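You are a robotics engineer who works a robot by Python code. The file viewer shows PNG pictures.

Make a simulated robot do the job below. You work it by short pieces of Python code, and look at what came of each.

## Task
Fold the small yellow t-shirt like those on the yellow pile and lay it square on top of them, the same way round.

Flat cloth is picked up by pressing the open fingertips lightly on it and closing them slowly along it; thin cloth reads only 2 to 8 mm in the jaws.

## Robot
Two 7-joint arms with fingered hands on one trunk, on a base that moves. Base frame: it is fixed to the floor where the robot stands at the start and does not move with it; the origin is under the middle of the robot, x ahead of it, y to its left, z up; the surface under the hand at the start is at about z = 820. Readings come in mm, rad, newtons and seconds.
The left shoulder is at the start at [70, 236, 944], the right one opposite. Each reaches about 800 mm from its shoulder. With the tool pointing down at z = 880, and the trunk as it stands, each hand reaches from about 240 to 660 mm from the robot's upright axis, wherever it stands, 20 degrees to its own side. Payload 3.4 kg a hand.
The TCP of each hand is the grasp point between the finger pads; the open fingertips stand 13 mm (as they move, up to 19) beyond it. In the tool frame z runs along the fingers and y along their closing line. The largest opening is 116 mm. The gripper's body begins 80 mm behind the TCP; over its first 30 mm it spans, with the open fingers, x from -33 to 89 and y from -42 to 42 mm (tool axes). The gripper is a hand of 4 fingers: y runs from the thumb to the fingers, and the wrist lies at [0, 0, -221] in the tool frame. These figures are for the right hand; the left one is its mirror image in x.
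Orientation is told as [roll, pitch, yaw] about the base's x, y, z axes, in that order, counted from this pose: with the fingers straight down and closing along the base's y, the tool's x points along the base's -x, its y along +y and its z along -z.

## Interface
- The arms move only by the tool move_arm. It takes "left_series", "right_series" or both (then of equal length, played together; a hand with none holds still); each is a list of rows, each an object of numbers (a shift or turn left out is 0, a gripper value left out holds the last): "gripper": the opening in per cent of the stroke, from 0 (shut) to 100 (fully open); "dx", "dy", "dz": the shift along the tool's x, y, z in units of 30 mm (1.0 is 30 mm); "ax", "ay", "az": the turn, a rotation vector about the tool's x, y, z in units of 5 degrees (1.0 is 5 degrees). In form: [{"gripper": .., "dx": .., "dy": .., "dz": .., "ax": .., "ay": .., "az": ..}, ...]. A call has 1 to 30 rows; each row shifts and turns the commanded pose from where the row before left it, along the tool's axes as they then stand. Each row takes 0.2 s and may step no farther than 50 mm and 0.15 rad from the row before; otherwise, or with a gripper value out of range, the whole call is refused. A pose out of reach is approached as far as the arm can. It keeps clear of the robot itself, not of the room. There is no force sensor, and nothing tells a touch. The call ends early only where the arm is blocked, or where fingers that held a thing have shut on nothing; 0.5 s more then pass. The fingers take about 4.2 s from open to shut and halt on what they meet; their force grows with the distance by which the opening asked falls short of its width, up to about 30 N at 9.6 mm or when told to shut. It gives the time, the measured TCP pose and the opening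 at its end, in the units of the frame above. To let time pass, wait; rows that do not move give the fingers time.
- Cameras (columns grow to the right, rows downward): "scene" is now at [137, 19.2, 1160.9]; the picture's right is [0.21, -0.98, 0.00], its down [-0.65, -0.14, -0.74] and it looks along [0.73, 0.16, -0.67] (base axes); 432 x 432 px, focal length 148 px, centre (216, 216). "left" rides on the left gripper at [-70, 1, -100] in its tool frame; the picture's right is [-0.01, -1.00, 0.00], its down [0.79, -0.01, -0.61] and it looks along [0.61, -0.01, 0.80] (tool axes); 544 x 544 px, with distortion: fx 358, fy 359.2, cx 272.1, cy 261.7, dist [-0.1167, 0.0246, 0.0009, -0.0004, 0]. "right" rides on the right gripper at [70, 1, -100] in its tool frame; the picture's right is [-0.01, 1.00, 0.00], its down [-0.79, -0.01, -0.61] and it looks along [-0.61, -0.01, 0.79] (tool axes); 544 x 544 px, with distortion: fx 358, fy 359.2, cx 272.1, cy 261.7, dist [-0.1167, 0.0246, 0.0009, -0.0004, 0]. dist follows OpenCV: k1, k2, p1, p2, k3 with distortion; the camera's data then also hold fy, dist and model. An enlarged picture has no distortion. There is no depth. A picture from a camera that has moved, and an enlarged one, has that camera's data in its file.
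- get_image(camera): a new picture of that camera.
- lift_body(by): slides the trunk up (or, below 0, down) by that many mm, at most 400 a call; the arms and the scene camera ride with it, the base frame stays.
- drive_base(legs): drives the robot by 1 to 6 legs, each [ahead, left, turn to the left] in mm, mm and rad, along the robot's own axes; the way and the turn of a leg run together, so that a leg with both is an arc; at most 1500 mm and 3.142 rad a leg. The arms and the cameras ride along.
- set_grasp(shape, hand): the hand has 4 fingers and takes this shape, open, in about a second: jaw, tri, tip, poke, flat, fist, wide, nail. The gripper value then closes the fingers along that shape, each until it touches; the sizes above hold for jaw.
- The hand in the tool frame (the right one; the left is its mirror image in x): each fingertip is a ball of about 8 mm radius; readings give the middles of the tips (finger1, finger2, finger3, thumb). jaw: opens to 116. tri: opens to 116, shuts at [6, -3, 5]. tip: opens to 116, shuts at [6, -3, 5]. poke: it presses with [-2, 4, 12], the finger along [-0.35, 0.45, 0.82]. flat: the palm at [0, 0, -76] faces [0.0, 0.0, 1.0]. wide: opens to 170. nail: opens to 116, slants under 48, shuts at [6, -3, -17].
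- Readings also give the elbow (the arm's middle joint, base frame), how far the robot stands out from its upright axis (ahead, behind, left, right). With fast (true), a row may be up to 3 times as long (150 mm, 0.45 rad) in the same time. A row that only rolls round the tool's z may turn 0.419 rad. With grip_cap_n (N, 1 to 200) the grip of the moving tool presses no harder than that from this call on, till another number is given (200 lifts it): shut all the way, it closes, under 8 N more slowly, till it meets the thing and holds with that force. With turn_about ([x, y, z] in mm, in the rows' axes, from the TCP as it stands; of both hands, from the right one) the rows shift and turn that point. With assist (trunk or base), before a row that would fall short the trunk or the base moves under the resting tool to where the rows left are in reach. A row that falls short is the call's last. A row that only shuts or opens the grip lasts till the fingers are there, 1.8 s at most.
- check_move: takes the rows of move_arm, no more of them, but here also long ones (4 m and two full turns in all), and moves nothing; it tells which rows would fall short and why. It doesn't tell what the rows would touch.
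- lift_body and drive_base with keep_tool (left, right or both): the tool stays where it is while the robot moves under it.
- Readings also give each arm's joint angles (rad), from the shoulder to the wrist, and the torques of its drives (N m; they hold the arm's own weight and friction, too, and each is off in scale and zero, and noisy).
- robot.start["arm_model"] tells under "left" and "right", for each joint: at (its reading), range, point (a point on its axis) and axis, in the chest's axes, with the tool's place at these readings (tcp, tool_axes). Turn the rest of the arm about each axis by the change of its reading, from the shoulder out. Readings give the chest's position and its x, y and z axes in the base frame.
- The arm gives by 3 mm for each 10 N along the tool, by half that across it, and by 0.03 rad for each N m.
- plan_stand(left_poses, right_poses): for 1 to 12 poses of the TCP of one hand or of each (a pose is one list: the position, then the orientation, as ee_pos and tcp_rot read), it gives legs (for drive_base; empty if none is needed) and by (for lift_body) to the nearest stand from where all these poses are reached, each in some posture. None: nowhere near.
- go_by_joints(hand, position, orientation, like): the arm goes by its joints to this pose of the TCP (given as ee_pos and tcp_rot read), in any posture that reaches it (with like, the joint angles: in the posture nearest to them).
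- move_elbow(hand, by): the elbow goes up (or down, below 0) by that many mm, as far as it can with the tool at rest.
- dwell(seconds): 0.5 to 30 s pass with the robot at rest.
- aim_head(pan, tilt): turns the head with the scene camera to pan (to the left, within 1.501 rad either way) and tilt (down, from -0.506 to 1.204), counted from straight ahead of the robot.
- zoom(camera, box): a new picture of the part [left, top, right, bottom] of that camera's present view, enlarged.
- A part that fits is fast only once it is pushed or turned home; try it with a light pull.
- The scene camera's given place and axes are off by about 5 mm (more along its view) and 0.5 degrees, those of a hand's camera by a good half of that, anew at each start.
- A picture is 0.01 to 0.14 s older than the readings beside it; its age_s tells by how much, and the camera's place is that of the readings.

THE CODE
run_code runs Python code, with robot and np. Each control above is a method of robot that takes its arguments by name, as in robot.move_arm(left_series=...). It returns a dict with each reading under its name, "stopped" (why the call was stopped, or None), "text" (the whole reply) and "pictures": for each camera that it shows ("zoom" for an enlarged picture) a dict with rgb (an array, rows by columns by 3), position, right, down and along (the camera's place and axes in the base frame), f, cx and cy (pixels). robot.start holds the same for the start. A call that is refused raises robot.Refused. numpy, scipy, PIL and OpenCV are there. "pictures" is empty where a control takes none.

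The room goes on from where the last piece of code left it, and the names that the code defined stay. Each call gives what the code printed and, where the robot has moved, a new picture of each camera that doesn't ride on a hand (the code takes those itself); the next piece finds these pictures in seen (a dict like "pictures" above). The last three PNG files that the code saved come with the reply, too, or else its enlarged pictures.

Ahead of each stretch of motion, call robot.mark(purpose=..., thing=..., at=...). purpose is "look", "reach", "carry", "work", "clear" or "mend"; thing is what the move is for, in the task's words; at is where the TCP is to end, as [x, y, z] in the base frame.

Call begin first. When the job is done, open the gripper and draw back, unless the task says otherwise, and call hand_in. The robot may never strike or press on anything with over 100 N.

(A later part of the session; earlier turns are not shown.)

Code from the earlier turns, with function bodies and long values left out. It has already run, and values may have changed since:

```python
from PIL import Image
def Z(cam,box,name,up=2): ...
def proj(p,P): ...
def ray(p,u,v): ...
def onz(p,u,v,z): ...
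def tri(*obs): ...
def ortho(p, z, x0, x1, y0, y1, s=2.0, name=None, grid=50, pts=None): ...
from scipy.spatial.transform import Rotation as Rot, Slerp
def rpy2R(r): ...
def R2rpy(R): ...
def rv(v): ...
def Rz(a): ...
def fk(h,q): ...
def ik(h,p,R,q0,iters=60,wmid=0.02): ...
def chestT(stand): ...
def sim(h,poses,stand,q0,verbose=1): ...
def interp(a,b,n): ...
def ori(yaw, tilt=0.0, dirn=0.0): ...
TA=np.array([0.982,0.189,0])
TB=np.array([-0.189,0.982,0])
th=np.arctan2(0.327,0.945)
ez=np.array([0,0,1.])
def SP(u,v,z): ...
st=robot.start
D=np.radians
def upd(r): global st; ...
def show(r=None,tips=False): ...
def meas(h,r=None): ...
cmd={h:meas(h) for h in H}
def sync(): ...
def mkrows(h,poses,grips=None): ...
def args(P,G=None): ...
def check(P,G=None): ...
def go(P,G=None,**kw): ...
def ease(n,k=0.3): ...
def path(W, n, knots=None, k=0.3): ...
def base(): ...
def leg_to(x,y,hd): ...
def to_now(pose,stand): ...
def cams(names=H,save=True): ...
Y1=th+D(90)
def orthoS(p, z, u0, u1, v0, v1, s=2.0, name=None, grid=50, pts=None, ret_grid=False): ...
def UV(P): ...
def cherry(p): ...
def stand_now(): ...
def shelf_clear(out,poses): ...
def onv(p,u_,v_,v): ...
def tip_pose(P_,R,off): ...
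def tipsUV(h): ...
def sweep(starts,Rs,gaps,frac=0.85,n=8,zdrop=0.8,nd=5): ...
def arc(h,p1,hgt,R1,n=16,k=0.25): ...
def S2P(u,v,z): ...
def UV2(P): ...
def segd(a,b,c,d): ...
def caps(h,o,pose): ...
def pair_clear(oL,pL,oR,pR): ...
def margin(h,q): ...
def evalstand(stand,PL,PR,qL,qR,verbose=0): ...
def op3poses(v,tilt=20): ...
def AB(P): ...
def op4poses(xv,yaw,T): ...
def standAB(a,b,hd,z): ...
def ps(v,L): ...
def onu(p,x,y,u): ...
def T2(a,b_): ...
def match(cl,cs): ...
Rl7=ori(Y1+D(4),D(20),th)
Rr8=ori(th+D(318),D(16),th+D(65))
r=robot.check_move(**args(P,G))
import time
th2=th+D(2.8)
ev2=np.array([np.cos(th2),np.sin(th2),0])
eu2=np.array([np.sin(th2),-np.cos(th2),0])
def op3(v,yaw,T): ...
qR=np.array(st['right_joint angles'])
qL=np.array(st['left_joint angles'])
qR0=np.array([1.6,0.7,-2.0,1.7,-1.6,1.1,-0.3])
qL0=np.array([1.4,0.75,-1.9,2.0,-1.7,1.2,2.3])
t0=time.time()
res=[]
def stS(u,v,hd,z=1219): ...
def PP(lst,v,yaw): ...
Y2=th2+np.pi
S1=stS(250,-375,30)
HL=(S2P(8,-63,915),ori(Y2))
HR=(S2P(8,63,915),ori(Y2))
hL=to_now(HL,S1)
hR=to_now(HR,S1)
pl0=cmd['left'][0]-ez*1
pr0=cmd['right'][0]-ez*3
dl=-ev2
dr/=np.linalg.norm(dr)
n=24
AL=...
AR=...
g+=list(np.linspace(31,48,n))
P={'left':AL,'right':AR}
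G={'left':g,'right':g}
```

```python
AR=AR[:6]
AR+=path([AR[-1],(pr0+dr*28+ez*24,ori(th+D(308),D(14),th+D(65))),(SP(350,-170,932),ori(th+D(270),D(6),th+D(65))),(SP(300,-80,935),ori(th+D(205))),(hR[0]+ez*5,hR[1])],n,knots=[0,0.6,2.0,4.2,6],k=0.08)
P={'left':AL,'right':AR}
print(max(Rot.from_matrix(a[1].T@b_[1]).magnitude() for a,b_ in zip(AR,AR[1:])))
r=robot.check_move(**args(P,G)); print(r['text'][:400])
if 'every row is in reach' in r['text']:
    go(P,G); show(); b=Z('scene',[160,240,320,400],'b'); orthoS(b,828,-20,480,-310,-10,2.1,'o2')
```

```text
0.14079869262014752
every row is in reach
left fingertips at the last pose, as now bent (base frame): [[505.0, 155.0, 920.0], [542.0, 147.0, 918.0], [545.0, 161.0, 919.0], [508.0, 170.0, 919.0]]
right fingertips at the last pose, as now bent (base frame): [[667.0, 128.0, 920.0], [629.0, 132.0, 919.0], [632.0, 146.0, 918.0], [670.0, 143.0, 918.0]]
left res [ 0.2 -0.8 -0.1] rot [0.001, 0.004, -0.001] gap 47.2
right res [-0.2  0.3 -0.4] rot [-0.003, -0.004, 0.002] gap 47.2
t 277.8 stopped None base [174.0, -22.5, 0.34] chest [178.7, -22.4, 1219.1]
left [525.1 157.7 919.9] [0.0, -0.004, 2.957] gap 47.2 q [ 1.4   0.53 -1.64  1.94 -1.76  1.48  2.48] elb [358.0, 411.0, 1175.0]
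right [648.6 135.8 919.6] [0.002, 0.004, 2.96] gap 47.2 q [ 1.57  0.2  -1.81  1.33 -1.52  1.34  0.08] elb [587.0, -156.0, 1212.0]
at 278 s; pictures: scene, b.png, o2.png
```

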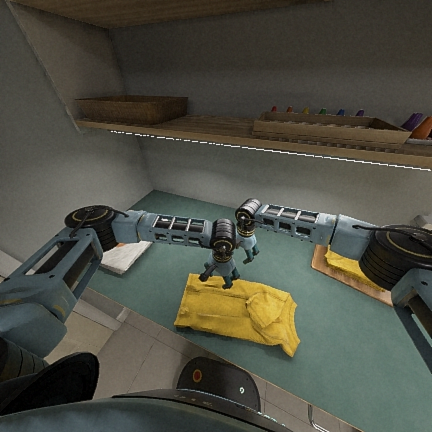

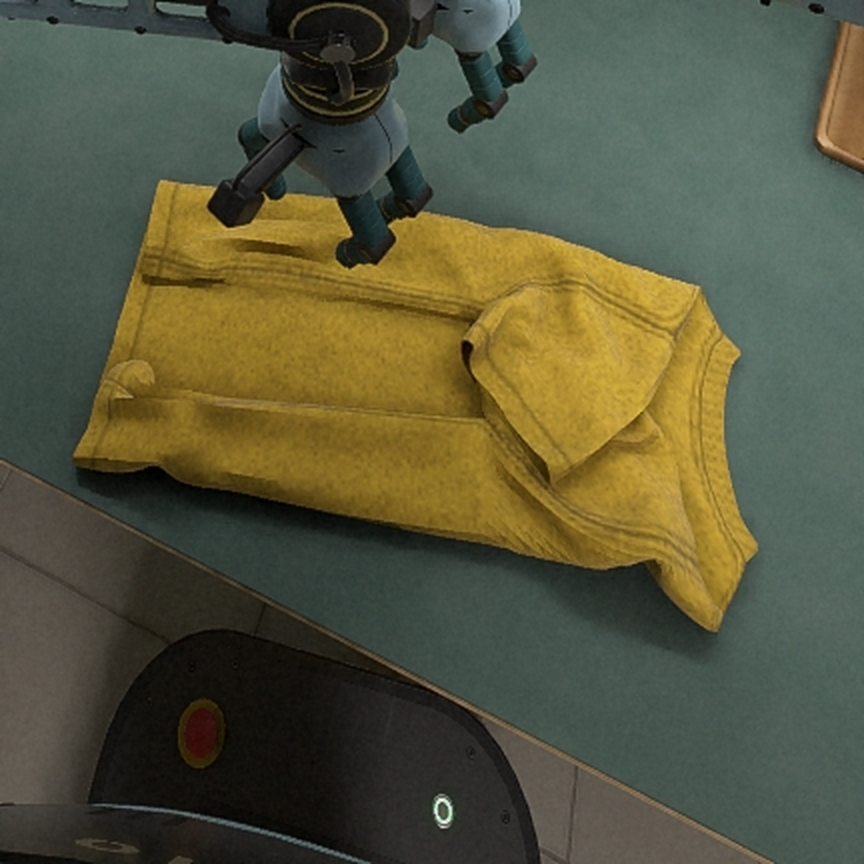

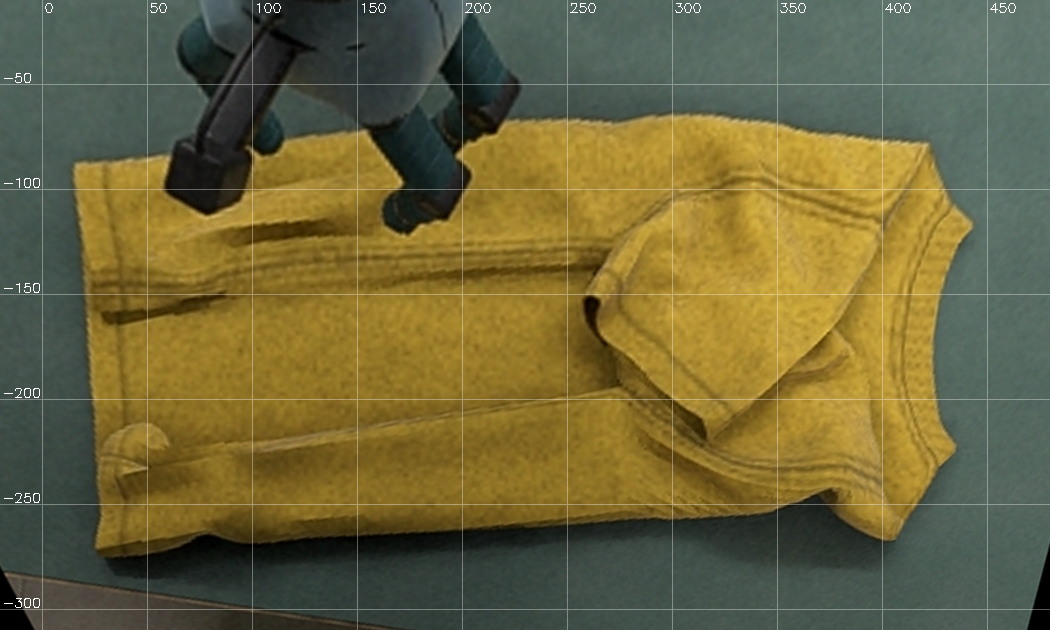

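```python
b_strip=b
robot.mark(purpose='reach',thing='small yellow t-shirt',at=HR[0].tolist())
lg=leg_to(*S1[:3]); print(lg)
r=upd(robot.drive_base(legs=[lg])); sync(); print(r['stopped'],np.round(S1,3)); show()
for h in ('left','right'): print(h,UV2(cmd[h][0]).round(1))
c=cams()
```

```text
[-62.3846420692975, -64.43768577661123, 0.5656032564030347]
None [ 161.09 -110.05    0.91 1219.  ]
t 279.8 stopped None base [162.1, -112.1, 0.901] chest [165.2, -108.6, 1219.1]
left [361.5 229.5 919. ] [0.0, -0.004, -2.761] gap 47.2 q [ 1.4   0.53 -1.64  1.94 -1.76  1.48  2.47] elb [84.0, 353.0, 1175.0]
right [478.4 276.5 918.9] [0.002, 0.003, -2.759] gap 47.2 q [ 1.57  0.2  -1.81  1.33 -1.52  1.34  0.08] elb [581.0, -4.0, 1211.0]
left [  9.6 -62.5 919. ]
right [  9.6  63.5 918.9]
at 280 s; pictures: scene, hands.png
```

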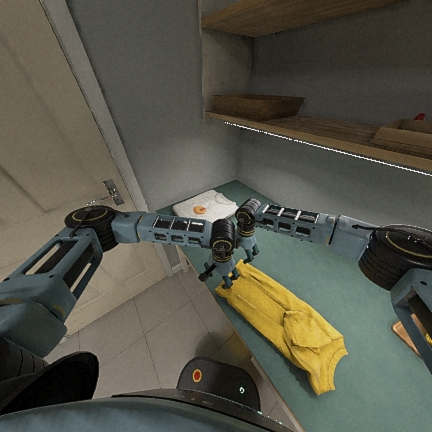

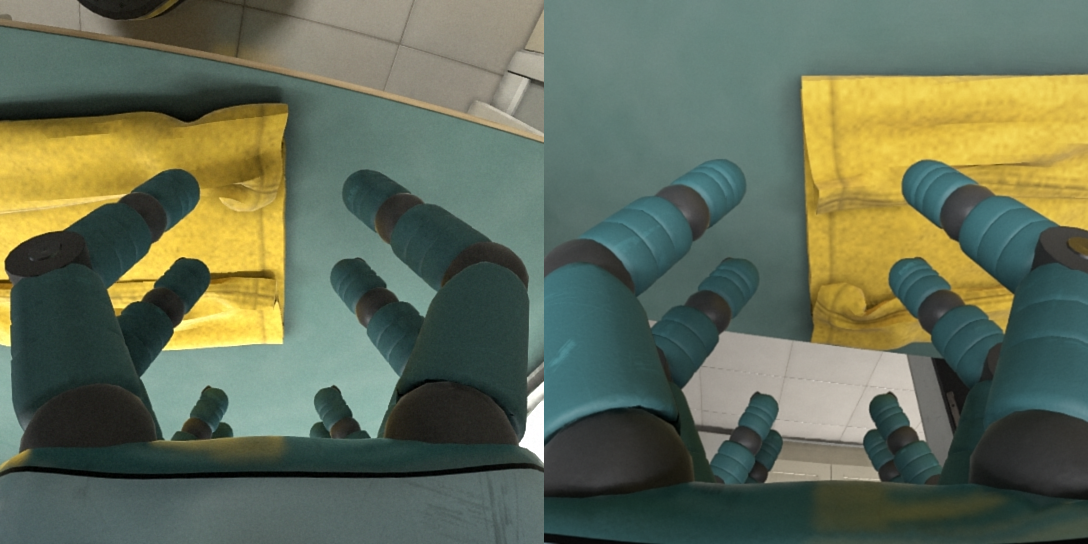

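```python
lz=Z('left',[100,60,420,380],'l1'); rz=Z('right',[130,50,450,370],'r1')
orthoS(lz,826,-20,110,-300,-70,4.5,'o1',grid=20); orthoS(rz,826,-20,110,-300,-70,4.5,'o3',grid=20)
a_=Image.open('o1.png'); b_=Image.open('o3.png'); im=Image.new('RGB',(a_.width*2,a_.height)); im.paste(a_,(0,0)); im.paste(b_,(a_.width,0)); im.save('o4.png')
lz=Z('left',[100,60,420,380],'l1'); rz=Z('right',[130,50,450,370],'r1'); im.save('o4.png')
```

```text
at 280 s; pictures: l1.png, r1.png, o4.png
```

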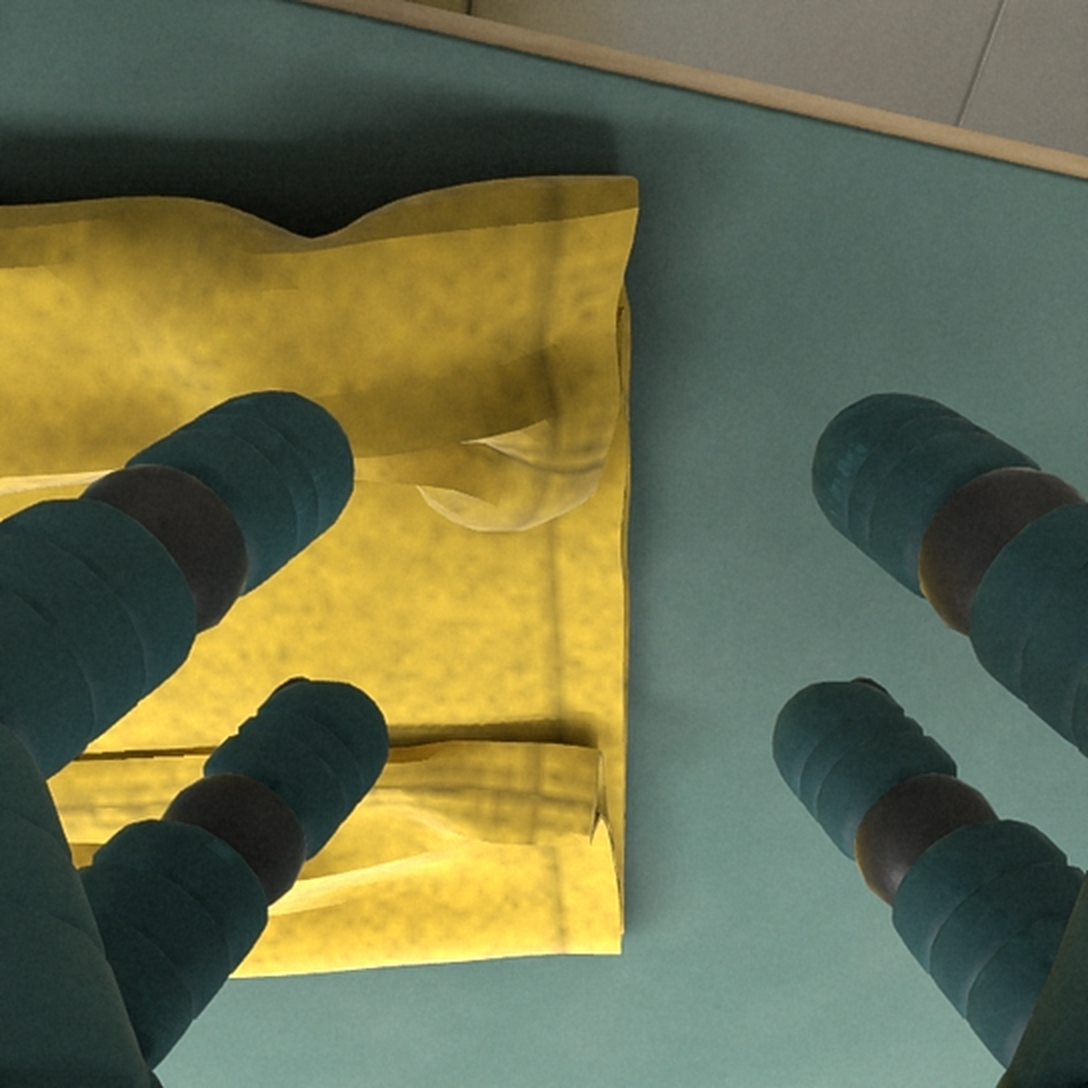

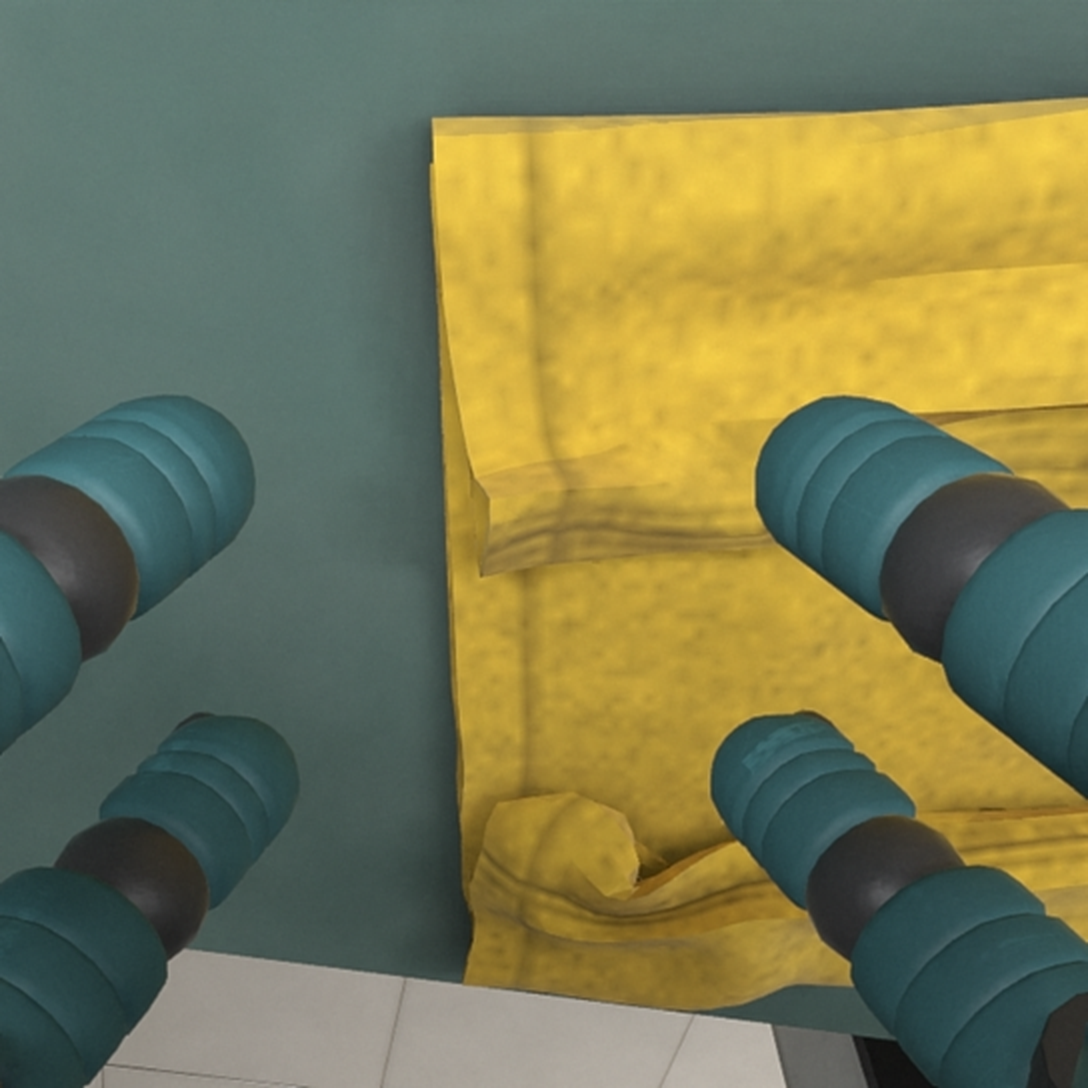

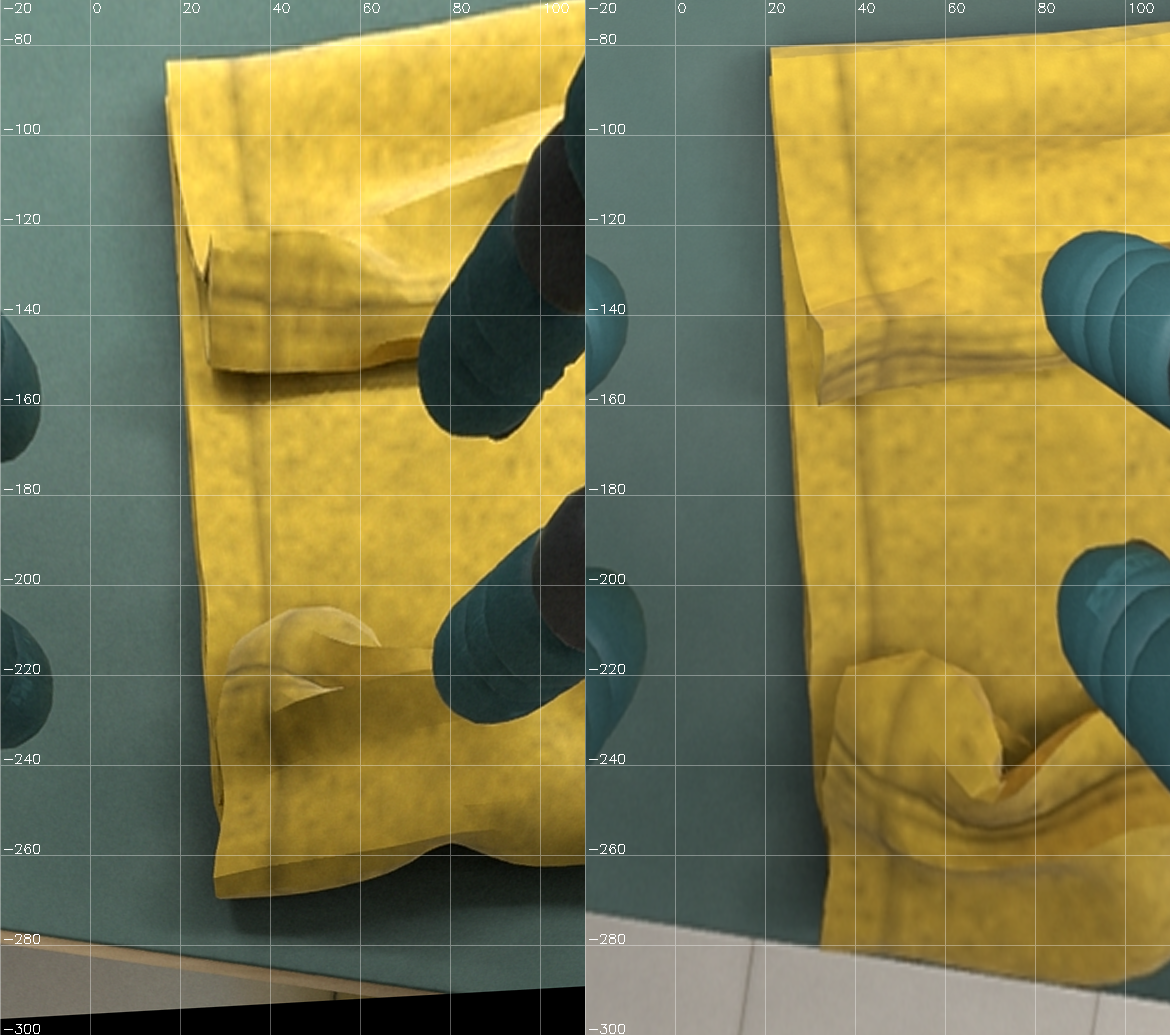

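```python
Rg=ori(Y2+D(0.7),D(3),th2-D(90))
sl_=S2P(19.3,-59.5,833.6); sr_=S2P(17.7,68.5,833.6)
robot.mark(purpose='reach',thing='small yellow t-shirt',at=S2P(35.5,68.5,833).tolist())
P,G=sweep({'left':sl_,'right':sr_},{'left':Rg,'right':Rg},{'left':42,'right':42},frac=0.85,n=9,zdrop=0.8,nd=8)
r=robot.check_move(**args(P,G)); print(r['text'][:200])
if 'every row is in reach' in r['text']:
    go(P,G); show(tips=True); c=cams()
```

```text
every row is in reach
left fingertips at the last pose, as now bent (base frame): [[369.0, 167.0, 830.0], [404.0, 182.0, 830.0], [380.0, 241.0, 827.0], [345.0, 226.0, 827.0]]
right fingertips at the l
left res [-0.8  0.3  1.3] rot [0.002, -0.003, 0.002] gap 14.3
right res [-1.2 -0.1  1.8] rot [0.003, -0.004, -0.004] gap 17.1
t 283.6 stopped None base [162.0, -112.0, 0.901] chest [163.6, -108.3, 1219.1]
left [373.9 205.5 834.1] [0.052, 0.003, -2.745] gap 14.3 q [ 1.24  0.44 -1.73  1.81 -1.92  1.32  2.48] elb [99.0, 337.0, 1130.0]
   tips [[-18.6, 3.3, -0.1], [19.0, 8.6, 2.0], [19.7, -8.2, 1.2], [-19.2, -9.1, 1.7]] tq [9.42, -1.55, 4.82, 2.52, 0.29, -0.23, 0.04]
right [491.7 254.3 834.6] [0.051, 0.004, -2.751] gap 17.1 q [ 1.43  0.19 -1.9   1.26 -1.6   1.24  0.04] elb [577.0, -6.0, 1171.0]
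   tips [[18.1, 5.9, -0.5], [-19.4, 9.0, 1.6], [-18.9, -9.7, 0.8], [18.9, -10.8, 1.4]] tq [18.5, 0.31, 2.08, -0.56, -0.1, 0.92, 0.1]
at 284 s; pictures: scene, hands.png
```

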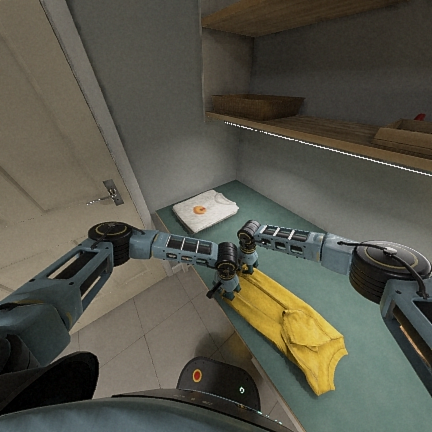

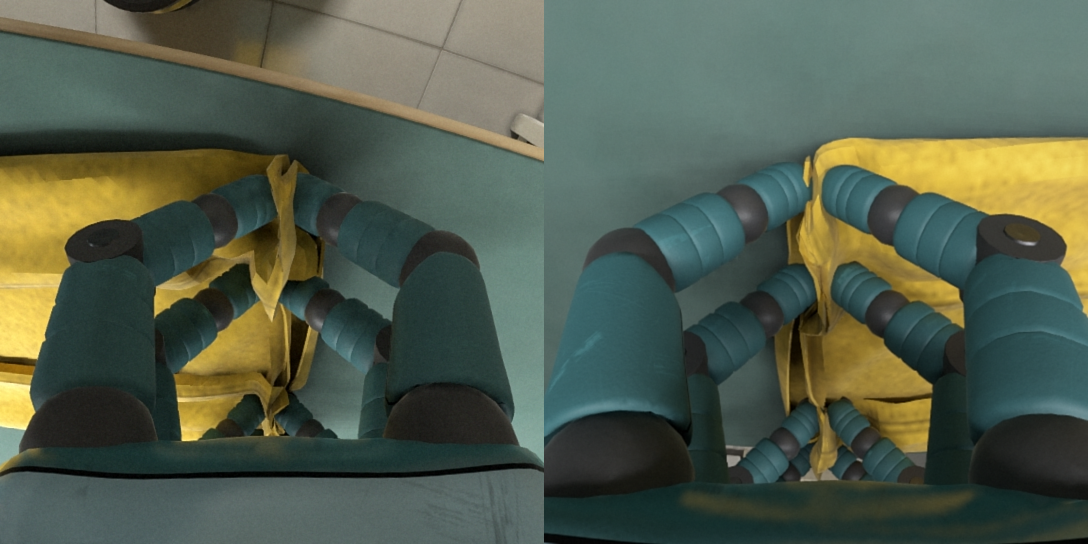

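```python
R0f=ori(Y2+D(0.7))
W=lambda v:[(S2P(44,v,858),Rg),(S2P(72,v,892),R0f),(S2P(108,v,920),R0f)]
robot.mark(purpose='work',thing='small yellow t-shirt',at=S2P(108,68,920).tolist())
n=9
P={'left':path([cmd['left']]+W(-59),n),'right':path([cmd['right']]+W(68),n)}; G={'left':[0]*n,'right':[0]*n}
r=robot.check_move(**args(P,G)); print(r['text'][:100])
if 'every row is in reach' in r['text']:
    go(P,G); show(tips=True); c=cams(); b=Z('scene',[190,235,360,405],'b')
```

```text
every row is in reach
left fingertips at the last pose, as now bent (base frame): [[385.0, 128.0, 92
left res [ 0.  -0.6  0.4] rot [0.002, -0.004, 0.002] gap 14.3
right res [ 0.3 -0.9  0.4] rot [-0.001, -0.003, -0.004] gap 16.8
t 286.1 stopped None base [162.0, -112.0, 0.901] chest [165.2, -109.3, 1218.2]
left [401.4 138.9 920.4] [0.0, 0.004, -2.745] gap 14.3 q [ 1.37  0.24 -1.63  1.88 -1.8   1.52  2.71] elb [157.1, 322.0, 1162.0]
   tips [[-18.5, 3.9, -0.8], [19.0, 8.6, 2.0], [18.8, -7.1, 1.2], [-19.2, -9.1, 1.7]] tq [10.94, -0.99, 6.09, 1.66, 0.08, 0.01, 0.01]
right [519.5 186.  920.4] [0.002, 0.002, -2.751] gap 16.8 q [ 1.62  0.56 -1.85  1.76 -1.58  1.31  0.14] elb [639.0, -84.0, 1222.0]
   tips [[18.1, 5.9, -0.5], [-19.4, 9.0, 1.6], [-18.9, -9.6, 2.4], [19.1, -10.9, 1.1]] tq [20.43, -0.92, 3.98, -0.35, 0.09, 0.2, 0.06]
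at 286 s; pictures: scene, hands.png, b.png
```

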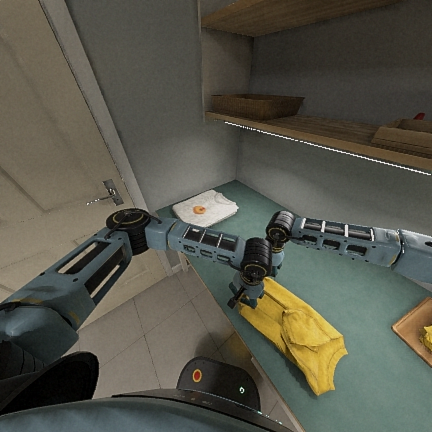

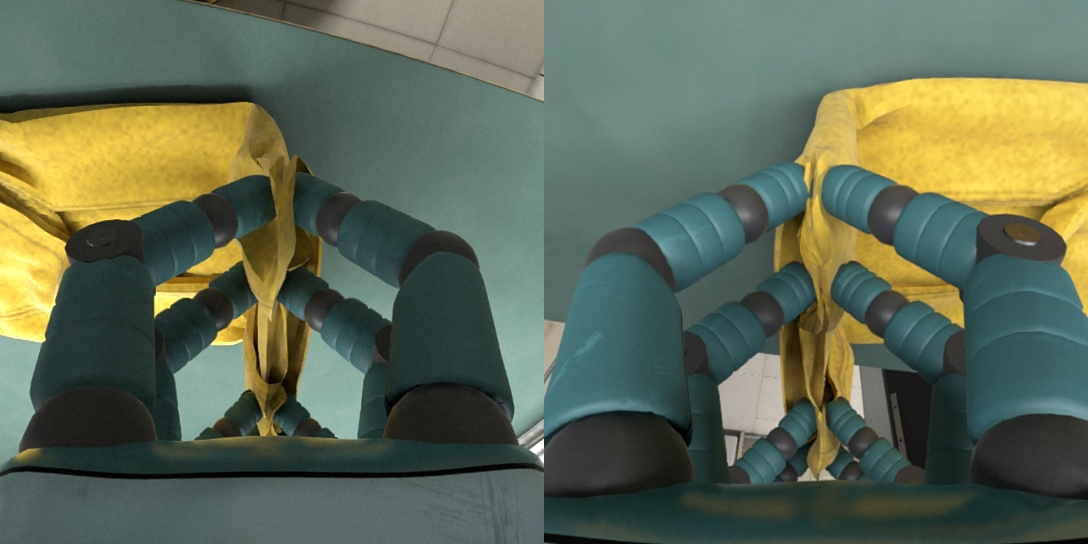

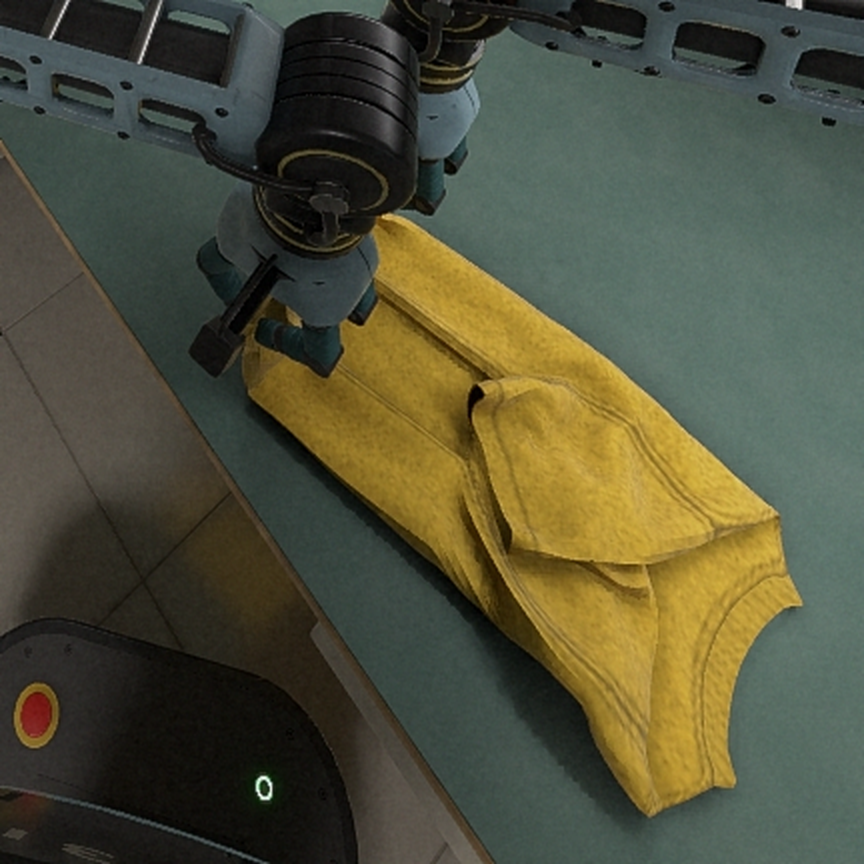

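```python
qR=np.array(st['right_joint angles']); qL=np.array(st['left_joint angles'])
def Rs(h,t,sp=4):
    # t: fingers lean toward the hem (-u); sp: wrist splayed outward
    Rr=ori(Y2+D(0.7),D(t),th2+D(90)); ax=eu2
    # near hand: wrist toward -v  => fingers lean to +v
    d=th2 if h=='left' else th2+np.pi
    axv=np.array([np.sin(d),-np.cos(d),0.]); return rv(axv*D(sp))@Rr
VH={'left':-59,'right':68}
def PH(h,lst): return [(S2P(u,VH[h],z),Rs(h,t)) for u,z,t in lst]
s_now=stand_now(); print(np.round(s_now,2),UV2(np.r_[s_now[:2],0]))
for top in [(150,955,0),(170,972,0),(190,990,0)]:
    lst=[(108,920,0),top]
    print(top,evalstand(s_now,PH('left',lst),PH('right',lst),qL,qR))
    oL=sim('left',PH('left',lst),s_now,qL,0); oR=sim('right',PH('right',lst),s_now,qR,0); a_,b_=oL[-1][0],oR[-1][0]
    print('   ',a_.round(2),b_.round(2))
    for f in (0.33,0.66,1):
        s=stS(250+235*f,-375-10*f,30)
        print('  ',f,evalstand(s,PH('left',[top]),PH('right',[top]),a_,b_)); a_=sim('left',PH('left',[top]),s,a_,0)[0][0]; b_=sim('right',PH('right',[top]),s,b_,0)[0][0]
    lst=[top,(226,1008,2),(280,965,8),(340,908,14),(393,858,18)]
    print('  rest',evalstand(s,PH('left',lst),PH('right',lst),a_,b_))
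```

```text
[ 159.61 -116.36    0.9  1218.2 ] [ 255.3  -378.72    0.  ]
(150, 955, 0) (0, np.float64(0.17), 42, 97)
    [ 1.42  0.13 -1.59  1.9  -1.79  1.56  2.83] [ 1.6   0.73 -1.74  1.86 -1.52  1.42  0.06]
   0.33 (0, np.float64(0.31), 42, 98)
   0.66 (0, np.float64(0.51), 42, 124)
   1 (0, np.float64(0.06), 42, 159)
  rest (0, np.float64(0.06), 40, 80)
(170, 972, 0) (0, np.float64(0.13), 42, 91)
    [ 1.49  0.07 -1.59  1.87 -1.72  1.55  2.87] [ 1.64  0.8  -1.73  1.93 -1.49  1.45  0.05]
   0.33 (0, np.float64(0.26), 42, 86)
   0.66 (0, np.float64(0.46), 42, 106)
   1 (0, np.float64(0.27), 42, 146)
  rest (0, np.float64(0.14), 40, 77)
(190, 990, 0) (0, np.float64(0.09), 42, 89)
    [ 1.57 -0.   -1.59  1.84 -1.65  1.53  2.91] [ 1.68  0.88 -1.72  1.99 -1.46  1.48  0.03]
   0.33 (0, np.float64(0.21), 42, 78)
   0.66 (0, np.float64(0.4), 42, 91)
   1 (0, np.float64(0.39), 42, 134)
  rest (0, np.float64(0.13), 40, 76)
at 286 s; pictures: none, as the robot has not moved
```

```python
robot.mark(purpose='work',thing='small yellow t-shirt',at=S2P(175,68,976).tolist())
n=6
P={h:path([cmd[h]]+PH(h,[(175,976,0)]),n) for h in VH}; G={h:[0]*n for h in VH}
r=robot.check_move(**args(P,G)); print(r['text'][:100])
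if 'every row is in reach' in r['text']:
    r=go(P,G)
    if not r['stopped']:
        S2=stS(485,-385,30)
        b0=base(); 
        lg=leg_to(S2[0],S2[1],b0[2]); print(lg)
        r=upd(robot.drive_base(legs=[lg],keep_tool='both')); sync(); print(r['stopped'],np.round(S2,3)); show(tips=True)
        for h in ('left','right'): print(h,UV2(cmd[h][0]).round(1))
        c=cams(); b=Z('scene',[110,190,310,390],'b')
```

```text
every row is in reach
left fingertips at the last pose, as now bent (base frame): [[410.0, 65.0, 976
left res [-0.1 -1.5  0.5] rot [-0.003, 0.004, 0.002] gap 14.3
right res [ 0.2 -1.7  0.4] rot [-0.001, -0.0, -0.004] gap 16.8
[-124.28267945415507, -197.17075433226262, 0.0]
None [ 239.41 -331.84    0.91 1219.  ]
t 293.7 stopped None base [240.2, -329.6, 0.899] chest [241.1, -325.3, 1219.1]
left [426.6  78.3 976.5] [0.0, 0.072, -2.749] gap 14.3 q [ 1.45  0.71 -1.5   1.96 -1.71  1.54  2.31] elb [116.0, 146.0, 1194.0]
   tips [[-18.5, 3.9, -0.8], [19.0, 8.6, 2.0], [18.8, -7.1, 1.2], [-19.2, -9.1, 1.7]] tq [11.46, 0.57, 6.14, 0.63, -0.04, -0.06, 0.0]
right [543.8 126.2 976.8] [0.004, -0.07, -2.754] gap 16.4 q [ 1.6  -0.12 -1.73  0.76 -1.36  1.49 -0.2 ] elb [587.0, -174.0, 1223.0]
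   tips [[18.1, 5.9, -0.5], [-19.4, 9.0, 1.6], [-18.9, -9.6, 2.4], [19.0, -10.5, 0.8]] tq [23.77, -0.09, 2.77, -0.53, 0.09, 0.06, 0.19]
left [174.2 -58.4 976.5]
right [173.4  68.2 976.8]
at 294 s; pictures: scene, hands.png, b.png
```

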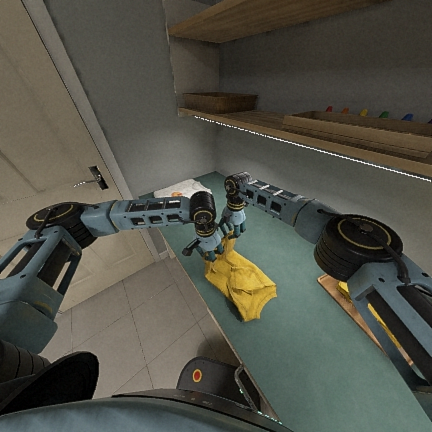

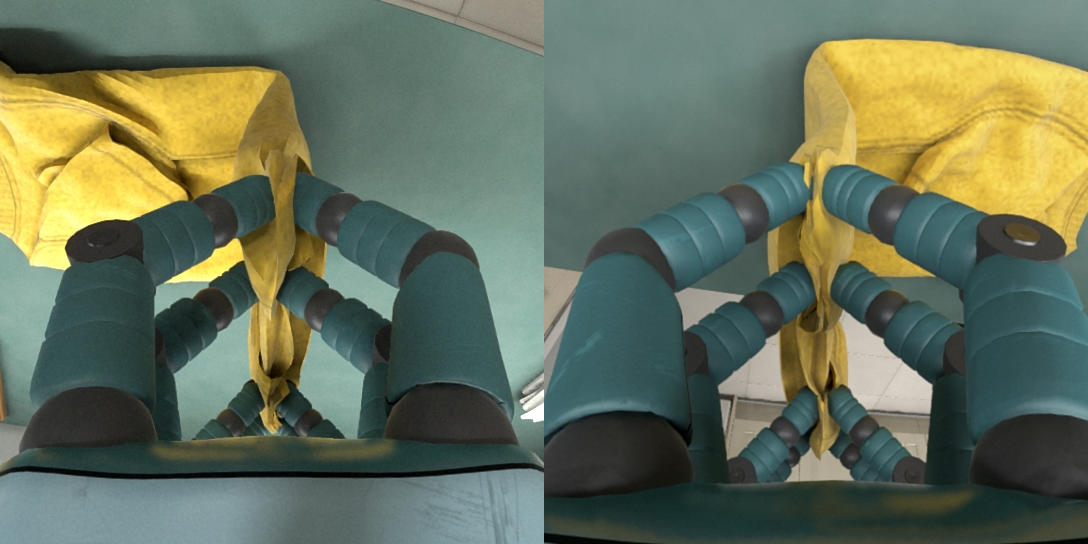

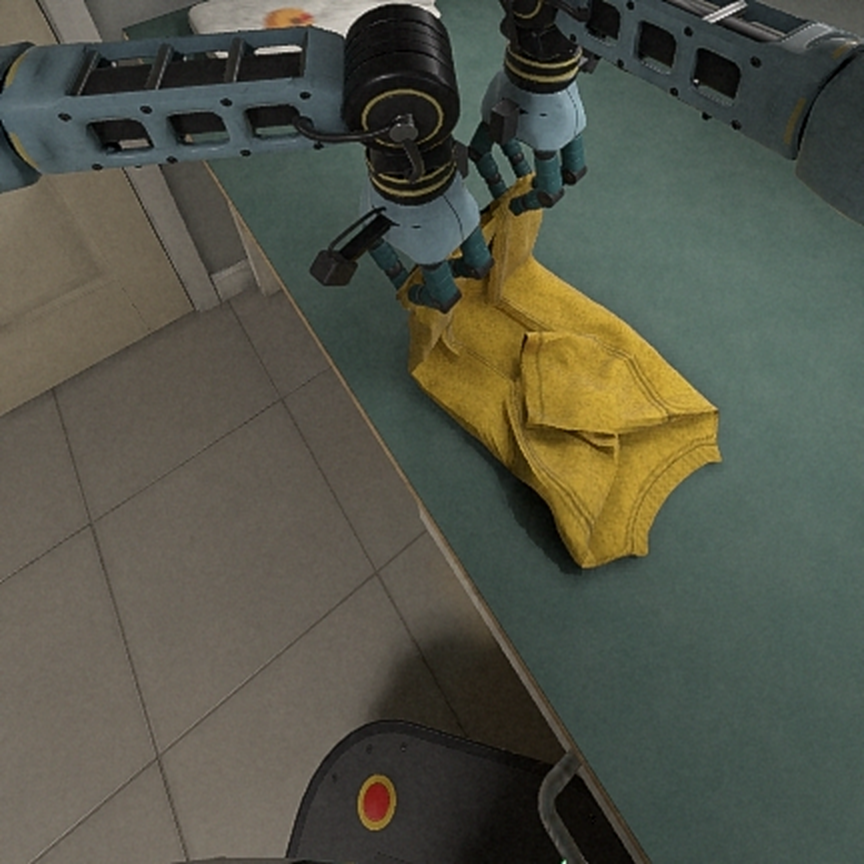

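```python
VH={'left':-60,'right':67}
robot.mark(purpose='work',thing='small yellow t-shirt',at=S2P(376,67,872).tolist())
n=16
lst=[(226,1003,2),(282,966,8),(335,914,14),(376,872,18)]
P={h:path([cmd[h]]+PH(h,lst),n,k=0.25) for h in VH}; G={h:[0]*n for h in VH}
r=robot.check_move(**args(P,G)); print(r['text'][:300])
if 'every row is in reach' in r['text']:
    r=go(P,G); show(tips=True)
    c=cams(); b=Z('scene',[170,220,310,360],'b'); orthoS(b,830,180,490,-310,-10,3,'o2')
```

```text
every row is in reach
left fingertips at the last pose, as now bent (base frame): [[485.0, -122.0, 871.0], [522.0, -110.0, 869.0], [516.0, -96.0, 874.0], [480.0, -110.0, 873.0]]
right fingertips at the last pose, as now bent (base frame): [[639.0, -62.0, 868.0], [605.0, -78.0, 868.0], [599.0, -62.0,
left res [ 1.5 -1.4  0.3] rot [-0.006, -0.002, -0.002] gap 14.0
right res [ 1.  -2.  -0.7] rot [0.002, 0.003, 0.001] gap 16.1
t 298.0 stopped None base [240.2, -329.5, 0.899] chest [242.8, -327.6, 1219.1]
left [ 501.9 -110.9  872.3] [-0.307, 0.073, -2.749] gap 14.0 q [ 1.32 -0.12 -1.81  1.64 -1.99  1.67  2.89] elb [306.0, 37.0, 1147.0]
   tips [[-18.5, 3.9, -0.8], [19.0, 8.6, 2.0], [19.6, -8.2, 2.2], [-19.2, -9.1, 1.7]] tq [9.58, -1.47, 5.66, 1.73, -0.13, 0.18, 0.02]
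right [619.2 -64.2 871.3] [-0.318, -0.068, -2.747] gap 16.1 q [ 1.44  0.91 -1.85  1.93 -1.71  0.93 -0.03] elb [740.0, -398.0, 1186.0]
   tips [[18.1, 5.9, -0.5], [-18.6, 7.9, 1.2], [-18.9, -9.6, 2.4], [19.2, -10.9, 1.4]] tq [16.76, 0.13, 4.35, 0.56, 0.09, -0.16, 0.06]
at 298 s; pictures: scene, hands.png, b.png, o2.png
```

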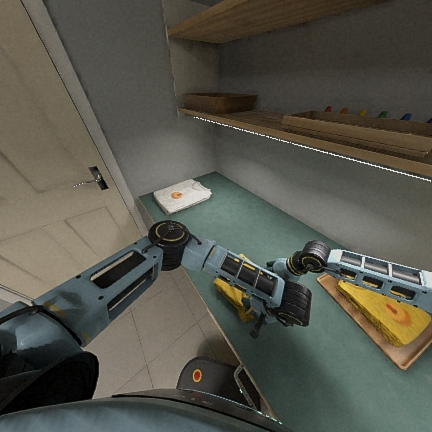

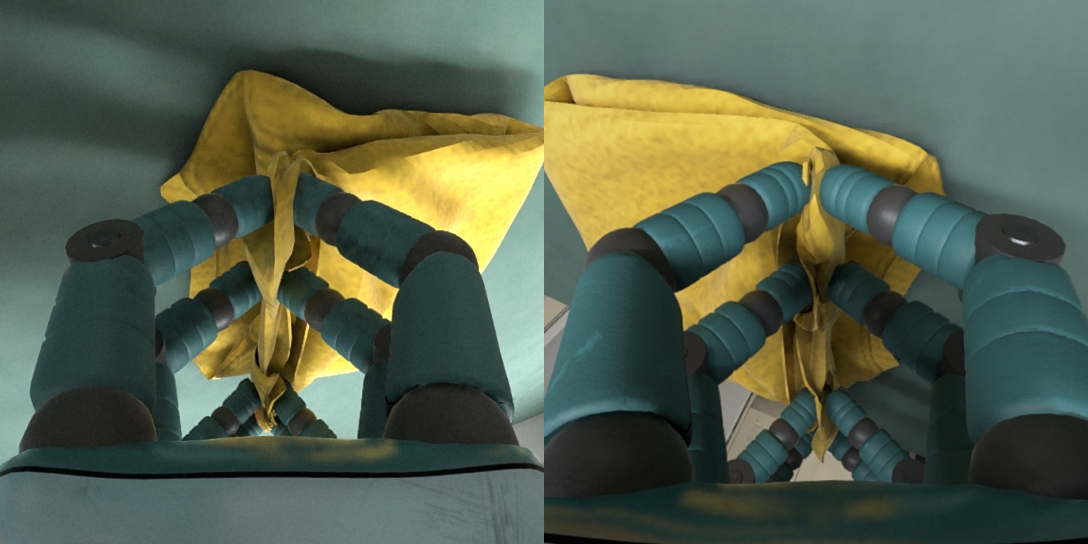

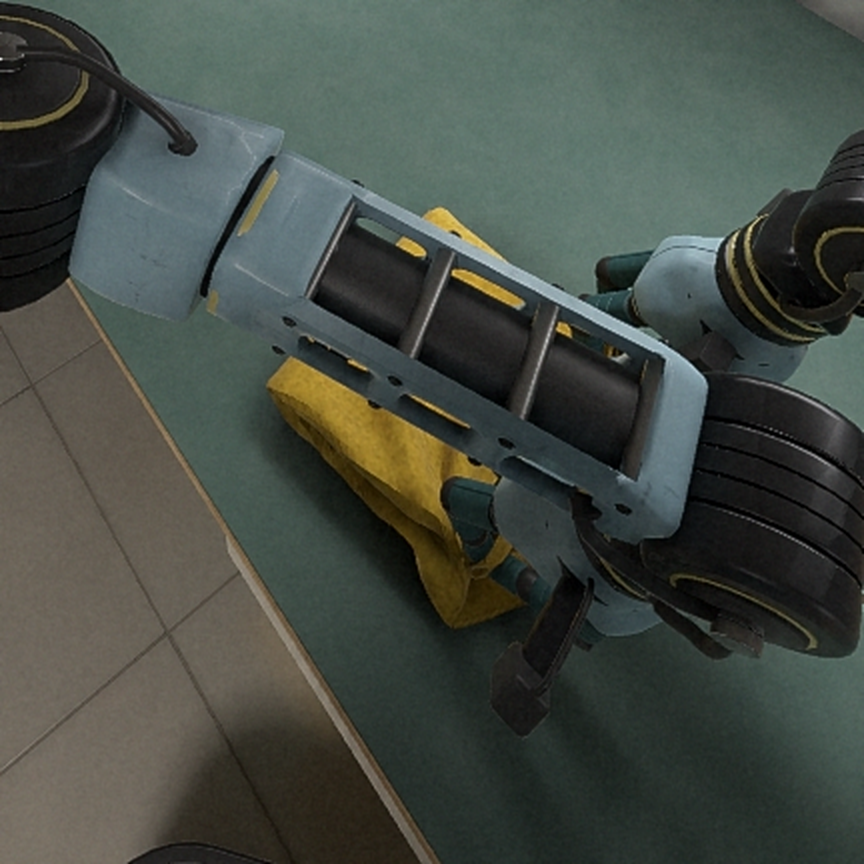

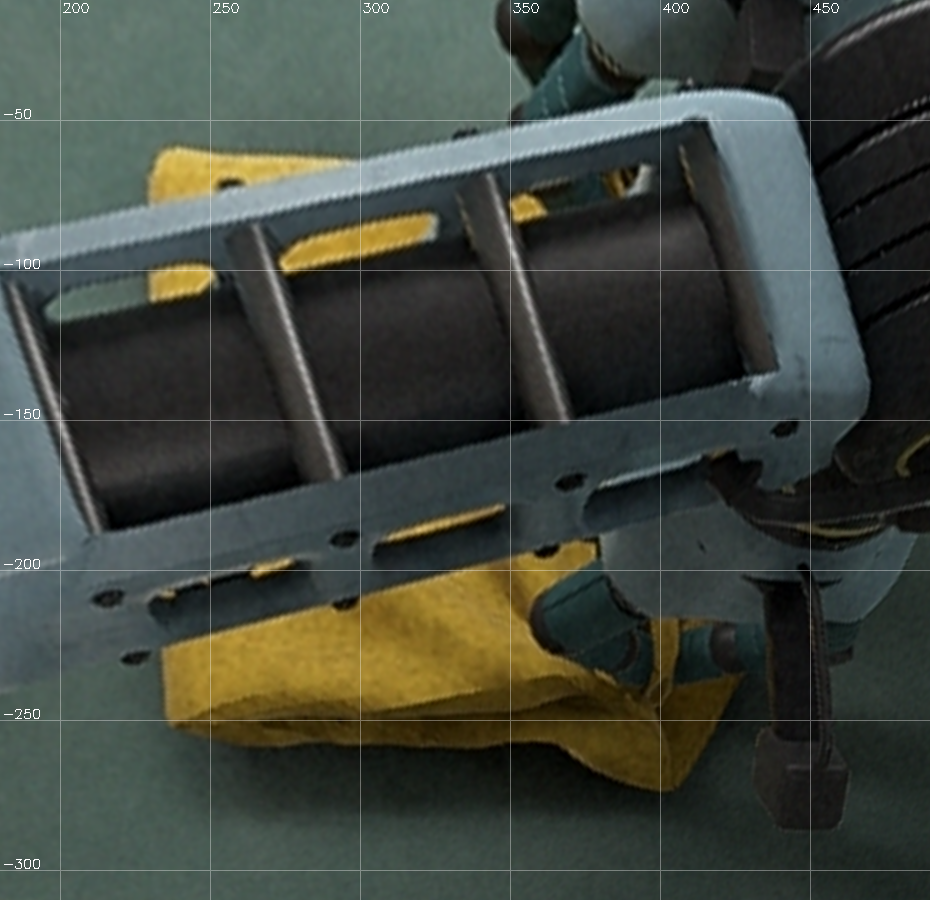

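```python
robot.mark(purpose='work',thing='small yellow t-shirt',at=S2P(385,67,860).tolist())
P={};G={}
for h in VH:
    v=VH[h]; Rr=Rs(h,20,3)
    A=path([cmd[h],(S2P(385,v,860),Rr)],3,k=0.45); g=[0,0,0]
    for s_,gg in ((1,16),(3,20),(6,24),(10,28),(15,30),(22,32),(30,32)):
        A.append((S2P(385+s_,v,860+s_*0.15+max(s_-15,0)*0.3),Rr)); g.append(gg)
    n=15
    A+=path([A[-1],(S2P(424,v,893),Rs(h,17,3)),(S2P(395,v,925),Rs(h,12,3)),(S2P(300,v+2,932),Rs(h,5,2)),(S2P(228,v+4,915),Rs(h,0,1))],n,knots=[0,1,2,3.6,5],k=0.25); g+=list(np.linspace(33,56,n))
    P[h]=A;G[h]=g
r=robot.check_move(**args(P,G)); print(r['text'][:400])
```

```text
every row is in reach
left fingertips at the last pose, as now bent (base frame): [[434.0, 17.0, 916.0], [471.0, 27.0, 914.0], [464.0, 43.0, 914.0], [429.0, 29.0, 914.0]]
right fingertips at the last pose, as now bent (base frame): [[588.0, 77.0, 914.0], [554.0, 60.0, 914.0], [547.0, 76.0, 913.0], [581.0, 93.0, 912.0]]
at 298 s; pictures: scene
```

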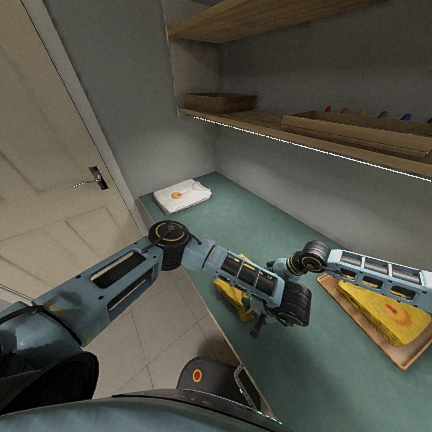

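```python
P_all,G_all=P,G
P={h:P_all[h][:10]+path([P_all[h][9],(S2P(424,VH[h],890),Rs(h,18,3)),(S2P(412,VH[h],920),Rs(h,14,3))],6) for h in VH}; G={h:G_all[h][:10]+[33,34,36,38,40,42] for h in VH}
r=go(P,G); show()
c=cams(); b=Z('scene',[170,220,310,360],'b')
```

```text
left res [ 1.5 -1.4  0. ] rot [-0.001, 0.001, 0.001] gap 39.9
right res [ 1.1 -1.6 -0.3] rot [0.004, 0.004, -0.004] gap 40.6
t 301.6 stopped None base [240.2, -329.5, 0.899] chest [242.9, -327.8, 1219.6]
left [ 515.3 -144.3  920. ] [-0.243, 0.054, -2.747] gap 39.9 q [ 1.35 -0.18 -1.68  1.63 -1.9   1.74  2.89] elb [318.0, 26.0, 1159.0]
right [632.7 -97.2 919.7] [-0.25, -0.052, -2.751] gap 40.6 q [ 1.55  1.03 -1.83  2.06 -1.65  1.09 -0.03] elb [743.0, -429.0, 1209.0]
at 302 s; pictures: scene, hands.png, b.png
```

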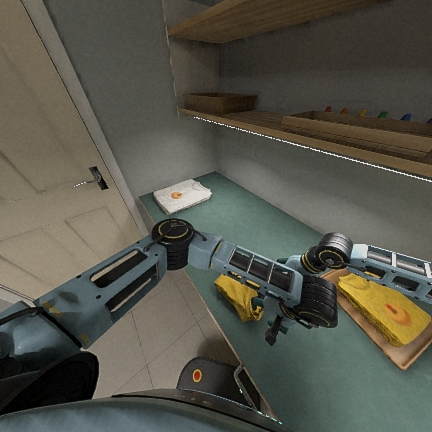

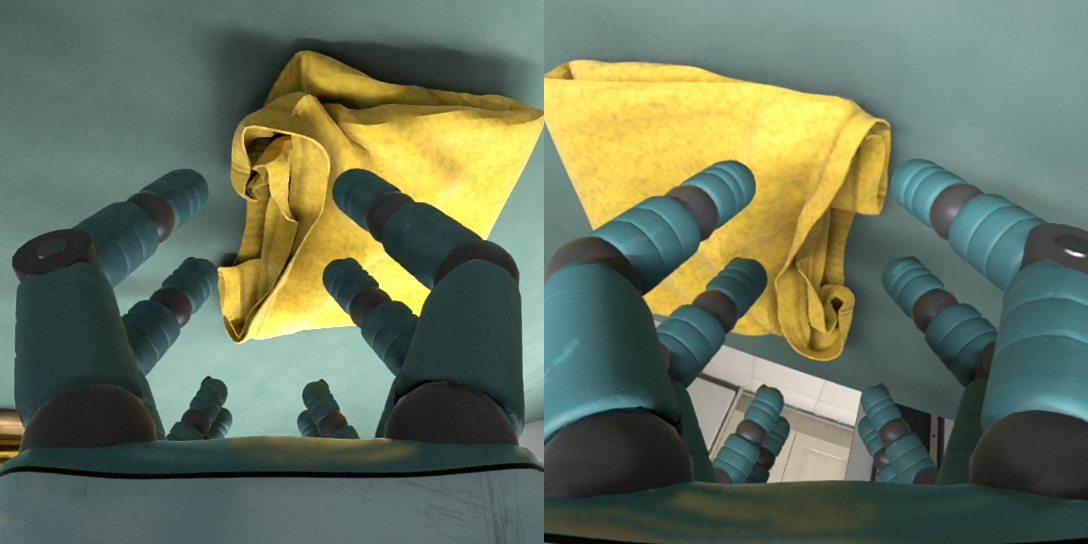

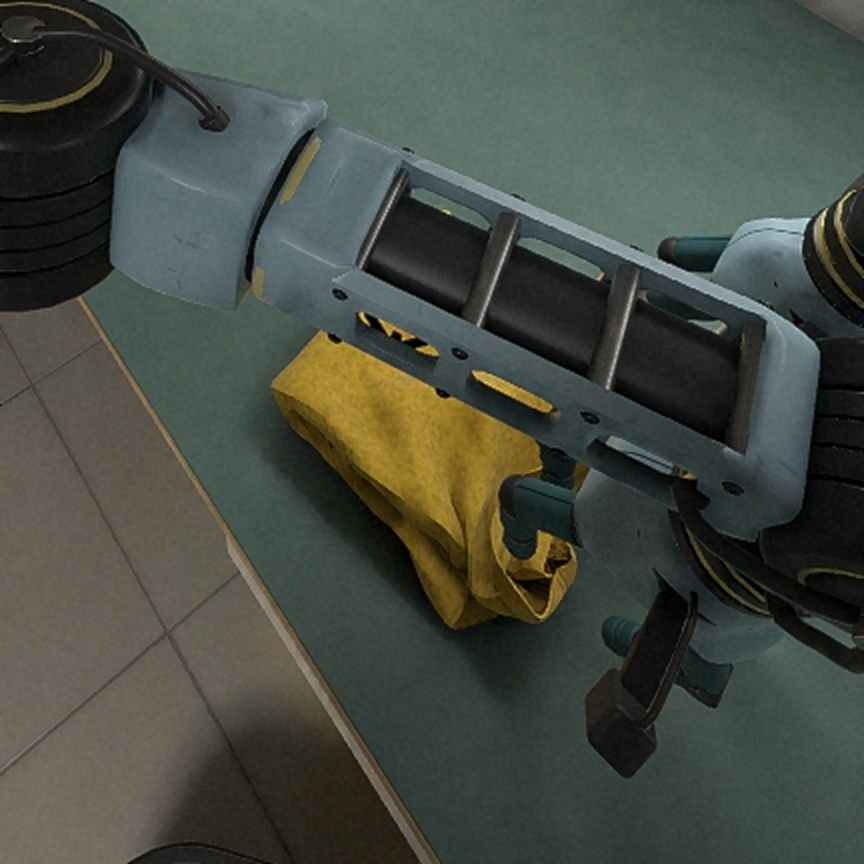

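```python
robot.mark(purpose='reach',thing='small yellow t-shirt',at=S2P(228,70,910).tolist())
n=10
VH2={'left':-52,'right':72}
P={h:path([cmd[h],(S2P(375,VH[h],938),Rs(h,10,3)),(S2P(295,VH2[h],938),Rs(h,4,2)),(S2P(230,VH2[h],912),Rs(h,0,1.5))],n) for h in VH}; G={h:list(np.linspace(43,58,n)) for h in VH}
r=robot.check_move(**args(P,G)); print(r['text'][:100])
if 'every row is in reach' in r['text']:
    r=go(P,G); show()
    c=cams(); b=Z('scene',[180,225,300,345],'b'); orthoS(b,832,180,490,-310,-10,3,'o2')
```

```text
every row is in reach
left fingertips at the last pose, as now bent (base frame): [[448.0, -6.0, 907
left res [ 0.4 -0.6  0.4] rot [0.002, 0.001, 0.0] gap 57.7
right res [ 1.8 -1.6  0.1] rot [0.004, 0.003, 0.002] gap 57.0
t 304.9 stopped None base [240.2, -329.5, 0.899] chest [241.8, -325.9, 1219.3]
left [453.8  28.3 912.4] [-0.002, 0.026, -2.747] gap 57.7 q [ 1.32  0.52 -1.57  1.88 -1.84  1.51  2.43] elb [163.0, 132.0, 1157.0]
right [570.2  73.5 912.1] [-0.005, -0.028, -2.745] gap 57.0 q [ 1.53  0.15 -1.79  1.18 -1.5   1.34 -0.05] elb [650.0, -216.0, 1202.0]
at 305 s; pictures: scene, hands.png, b.png, o2.png
```

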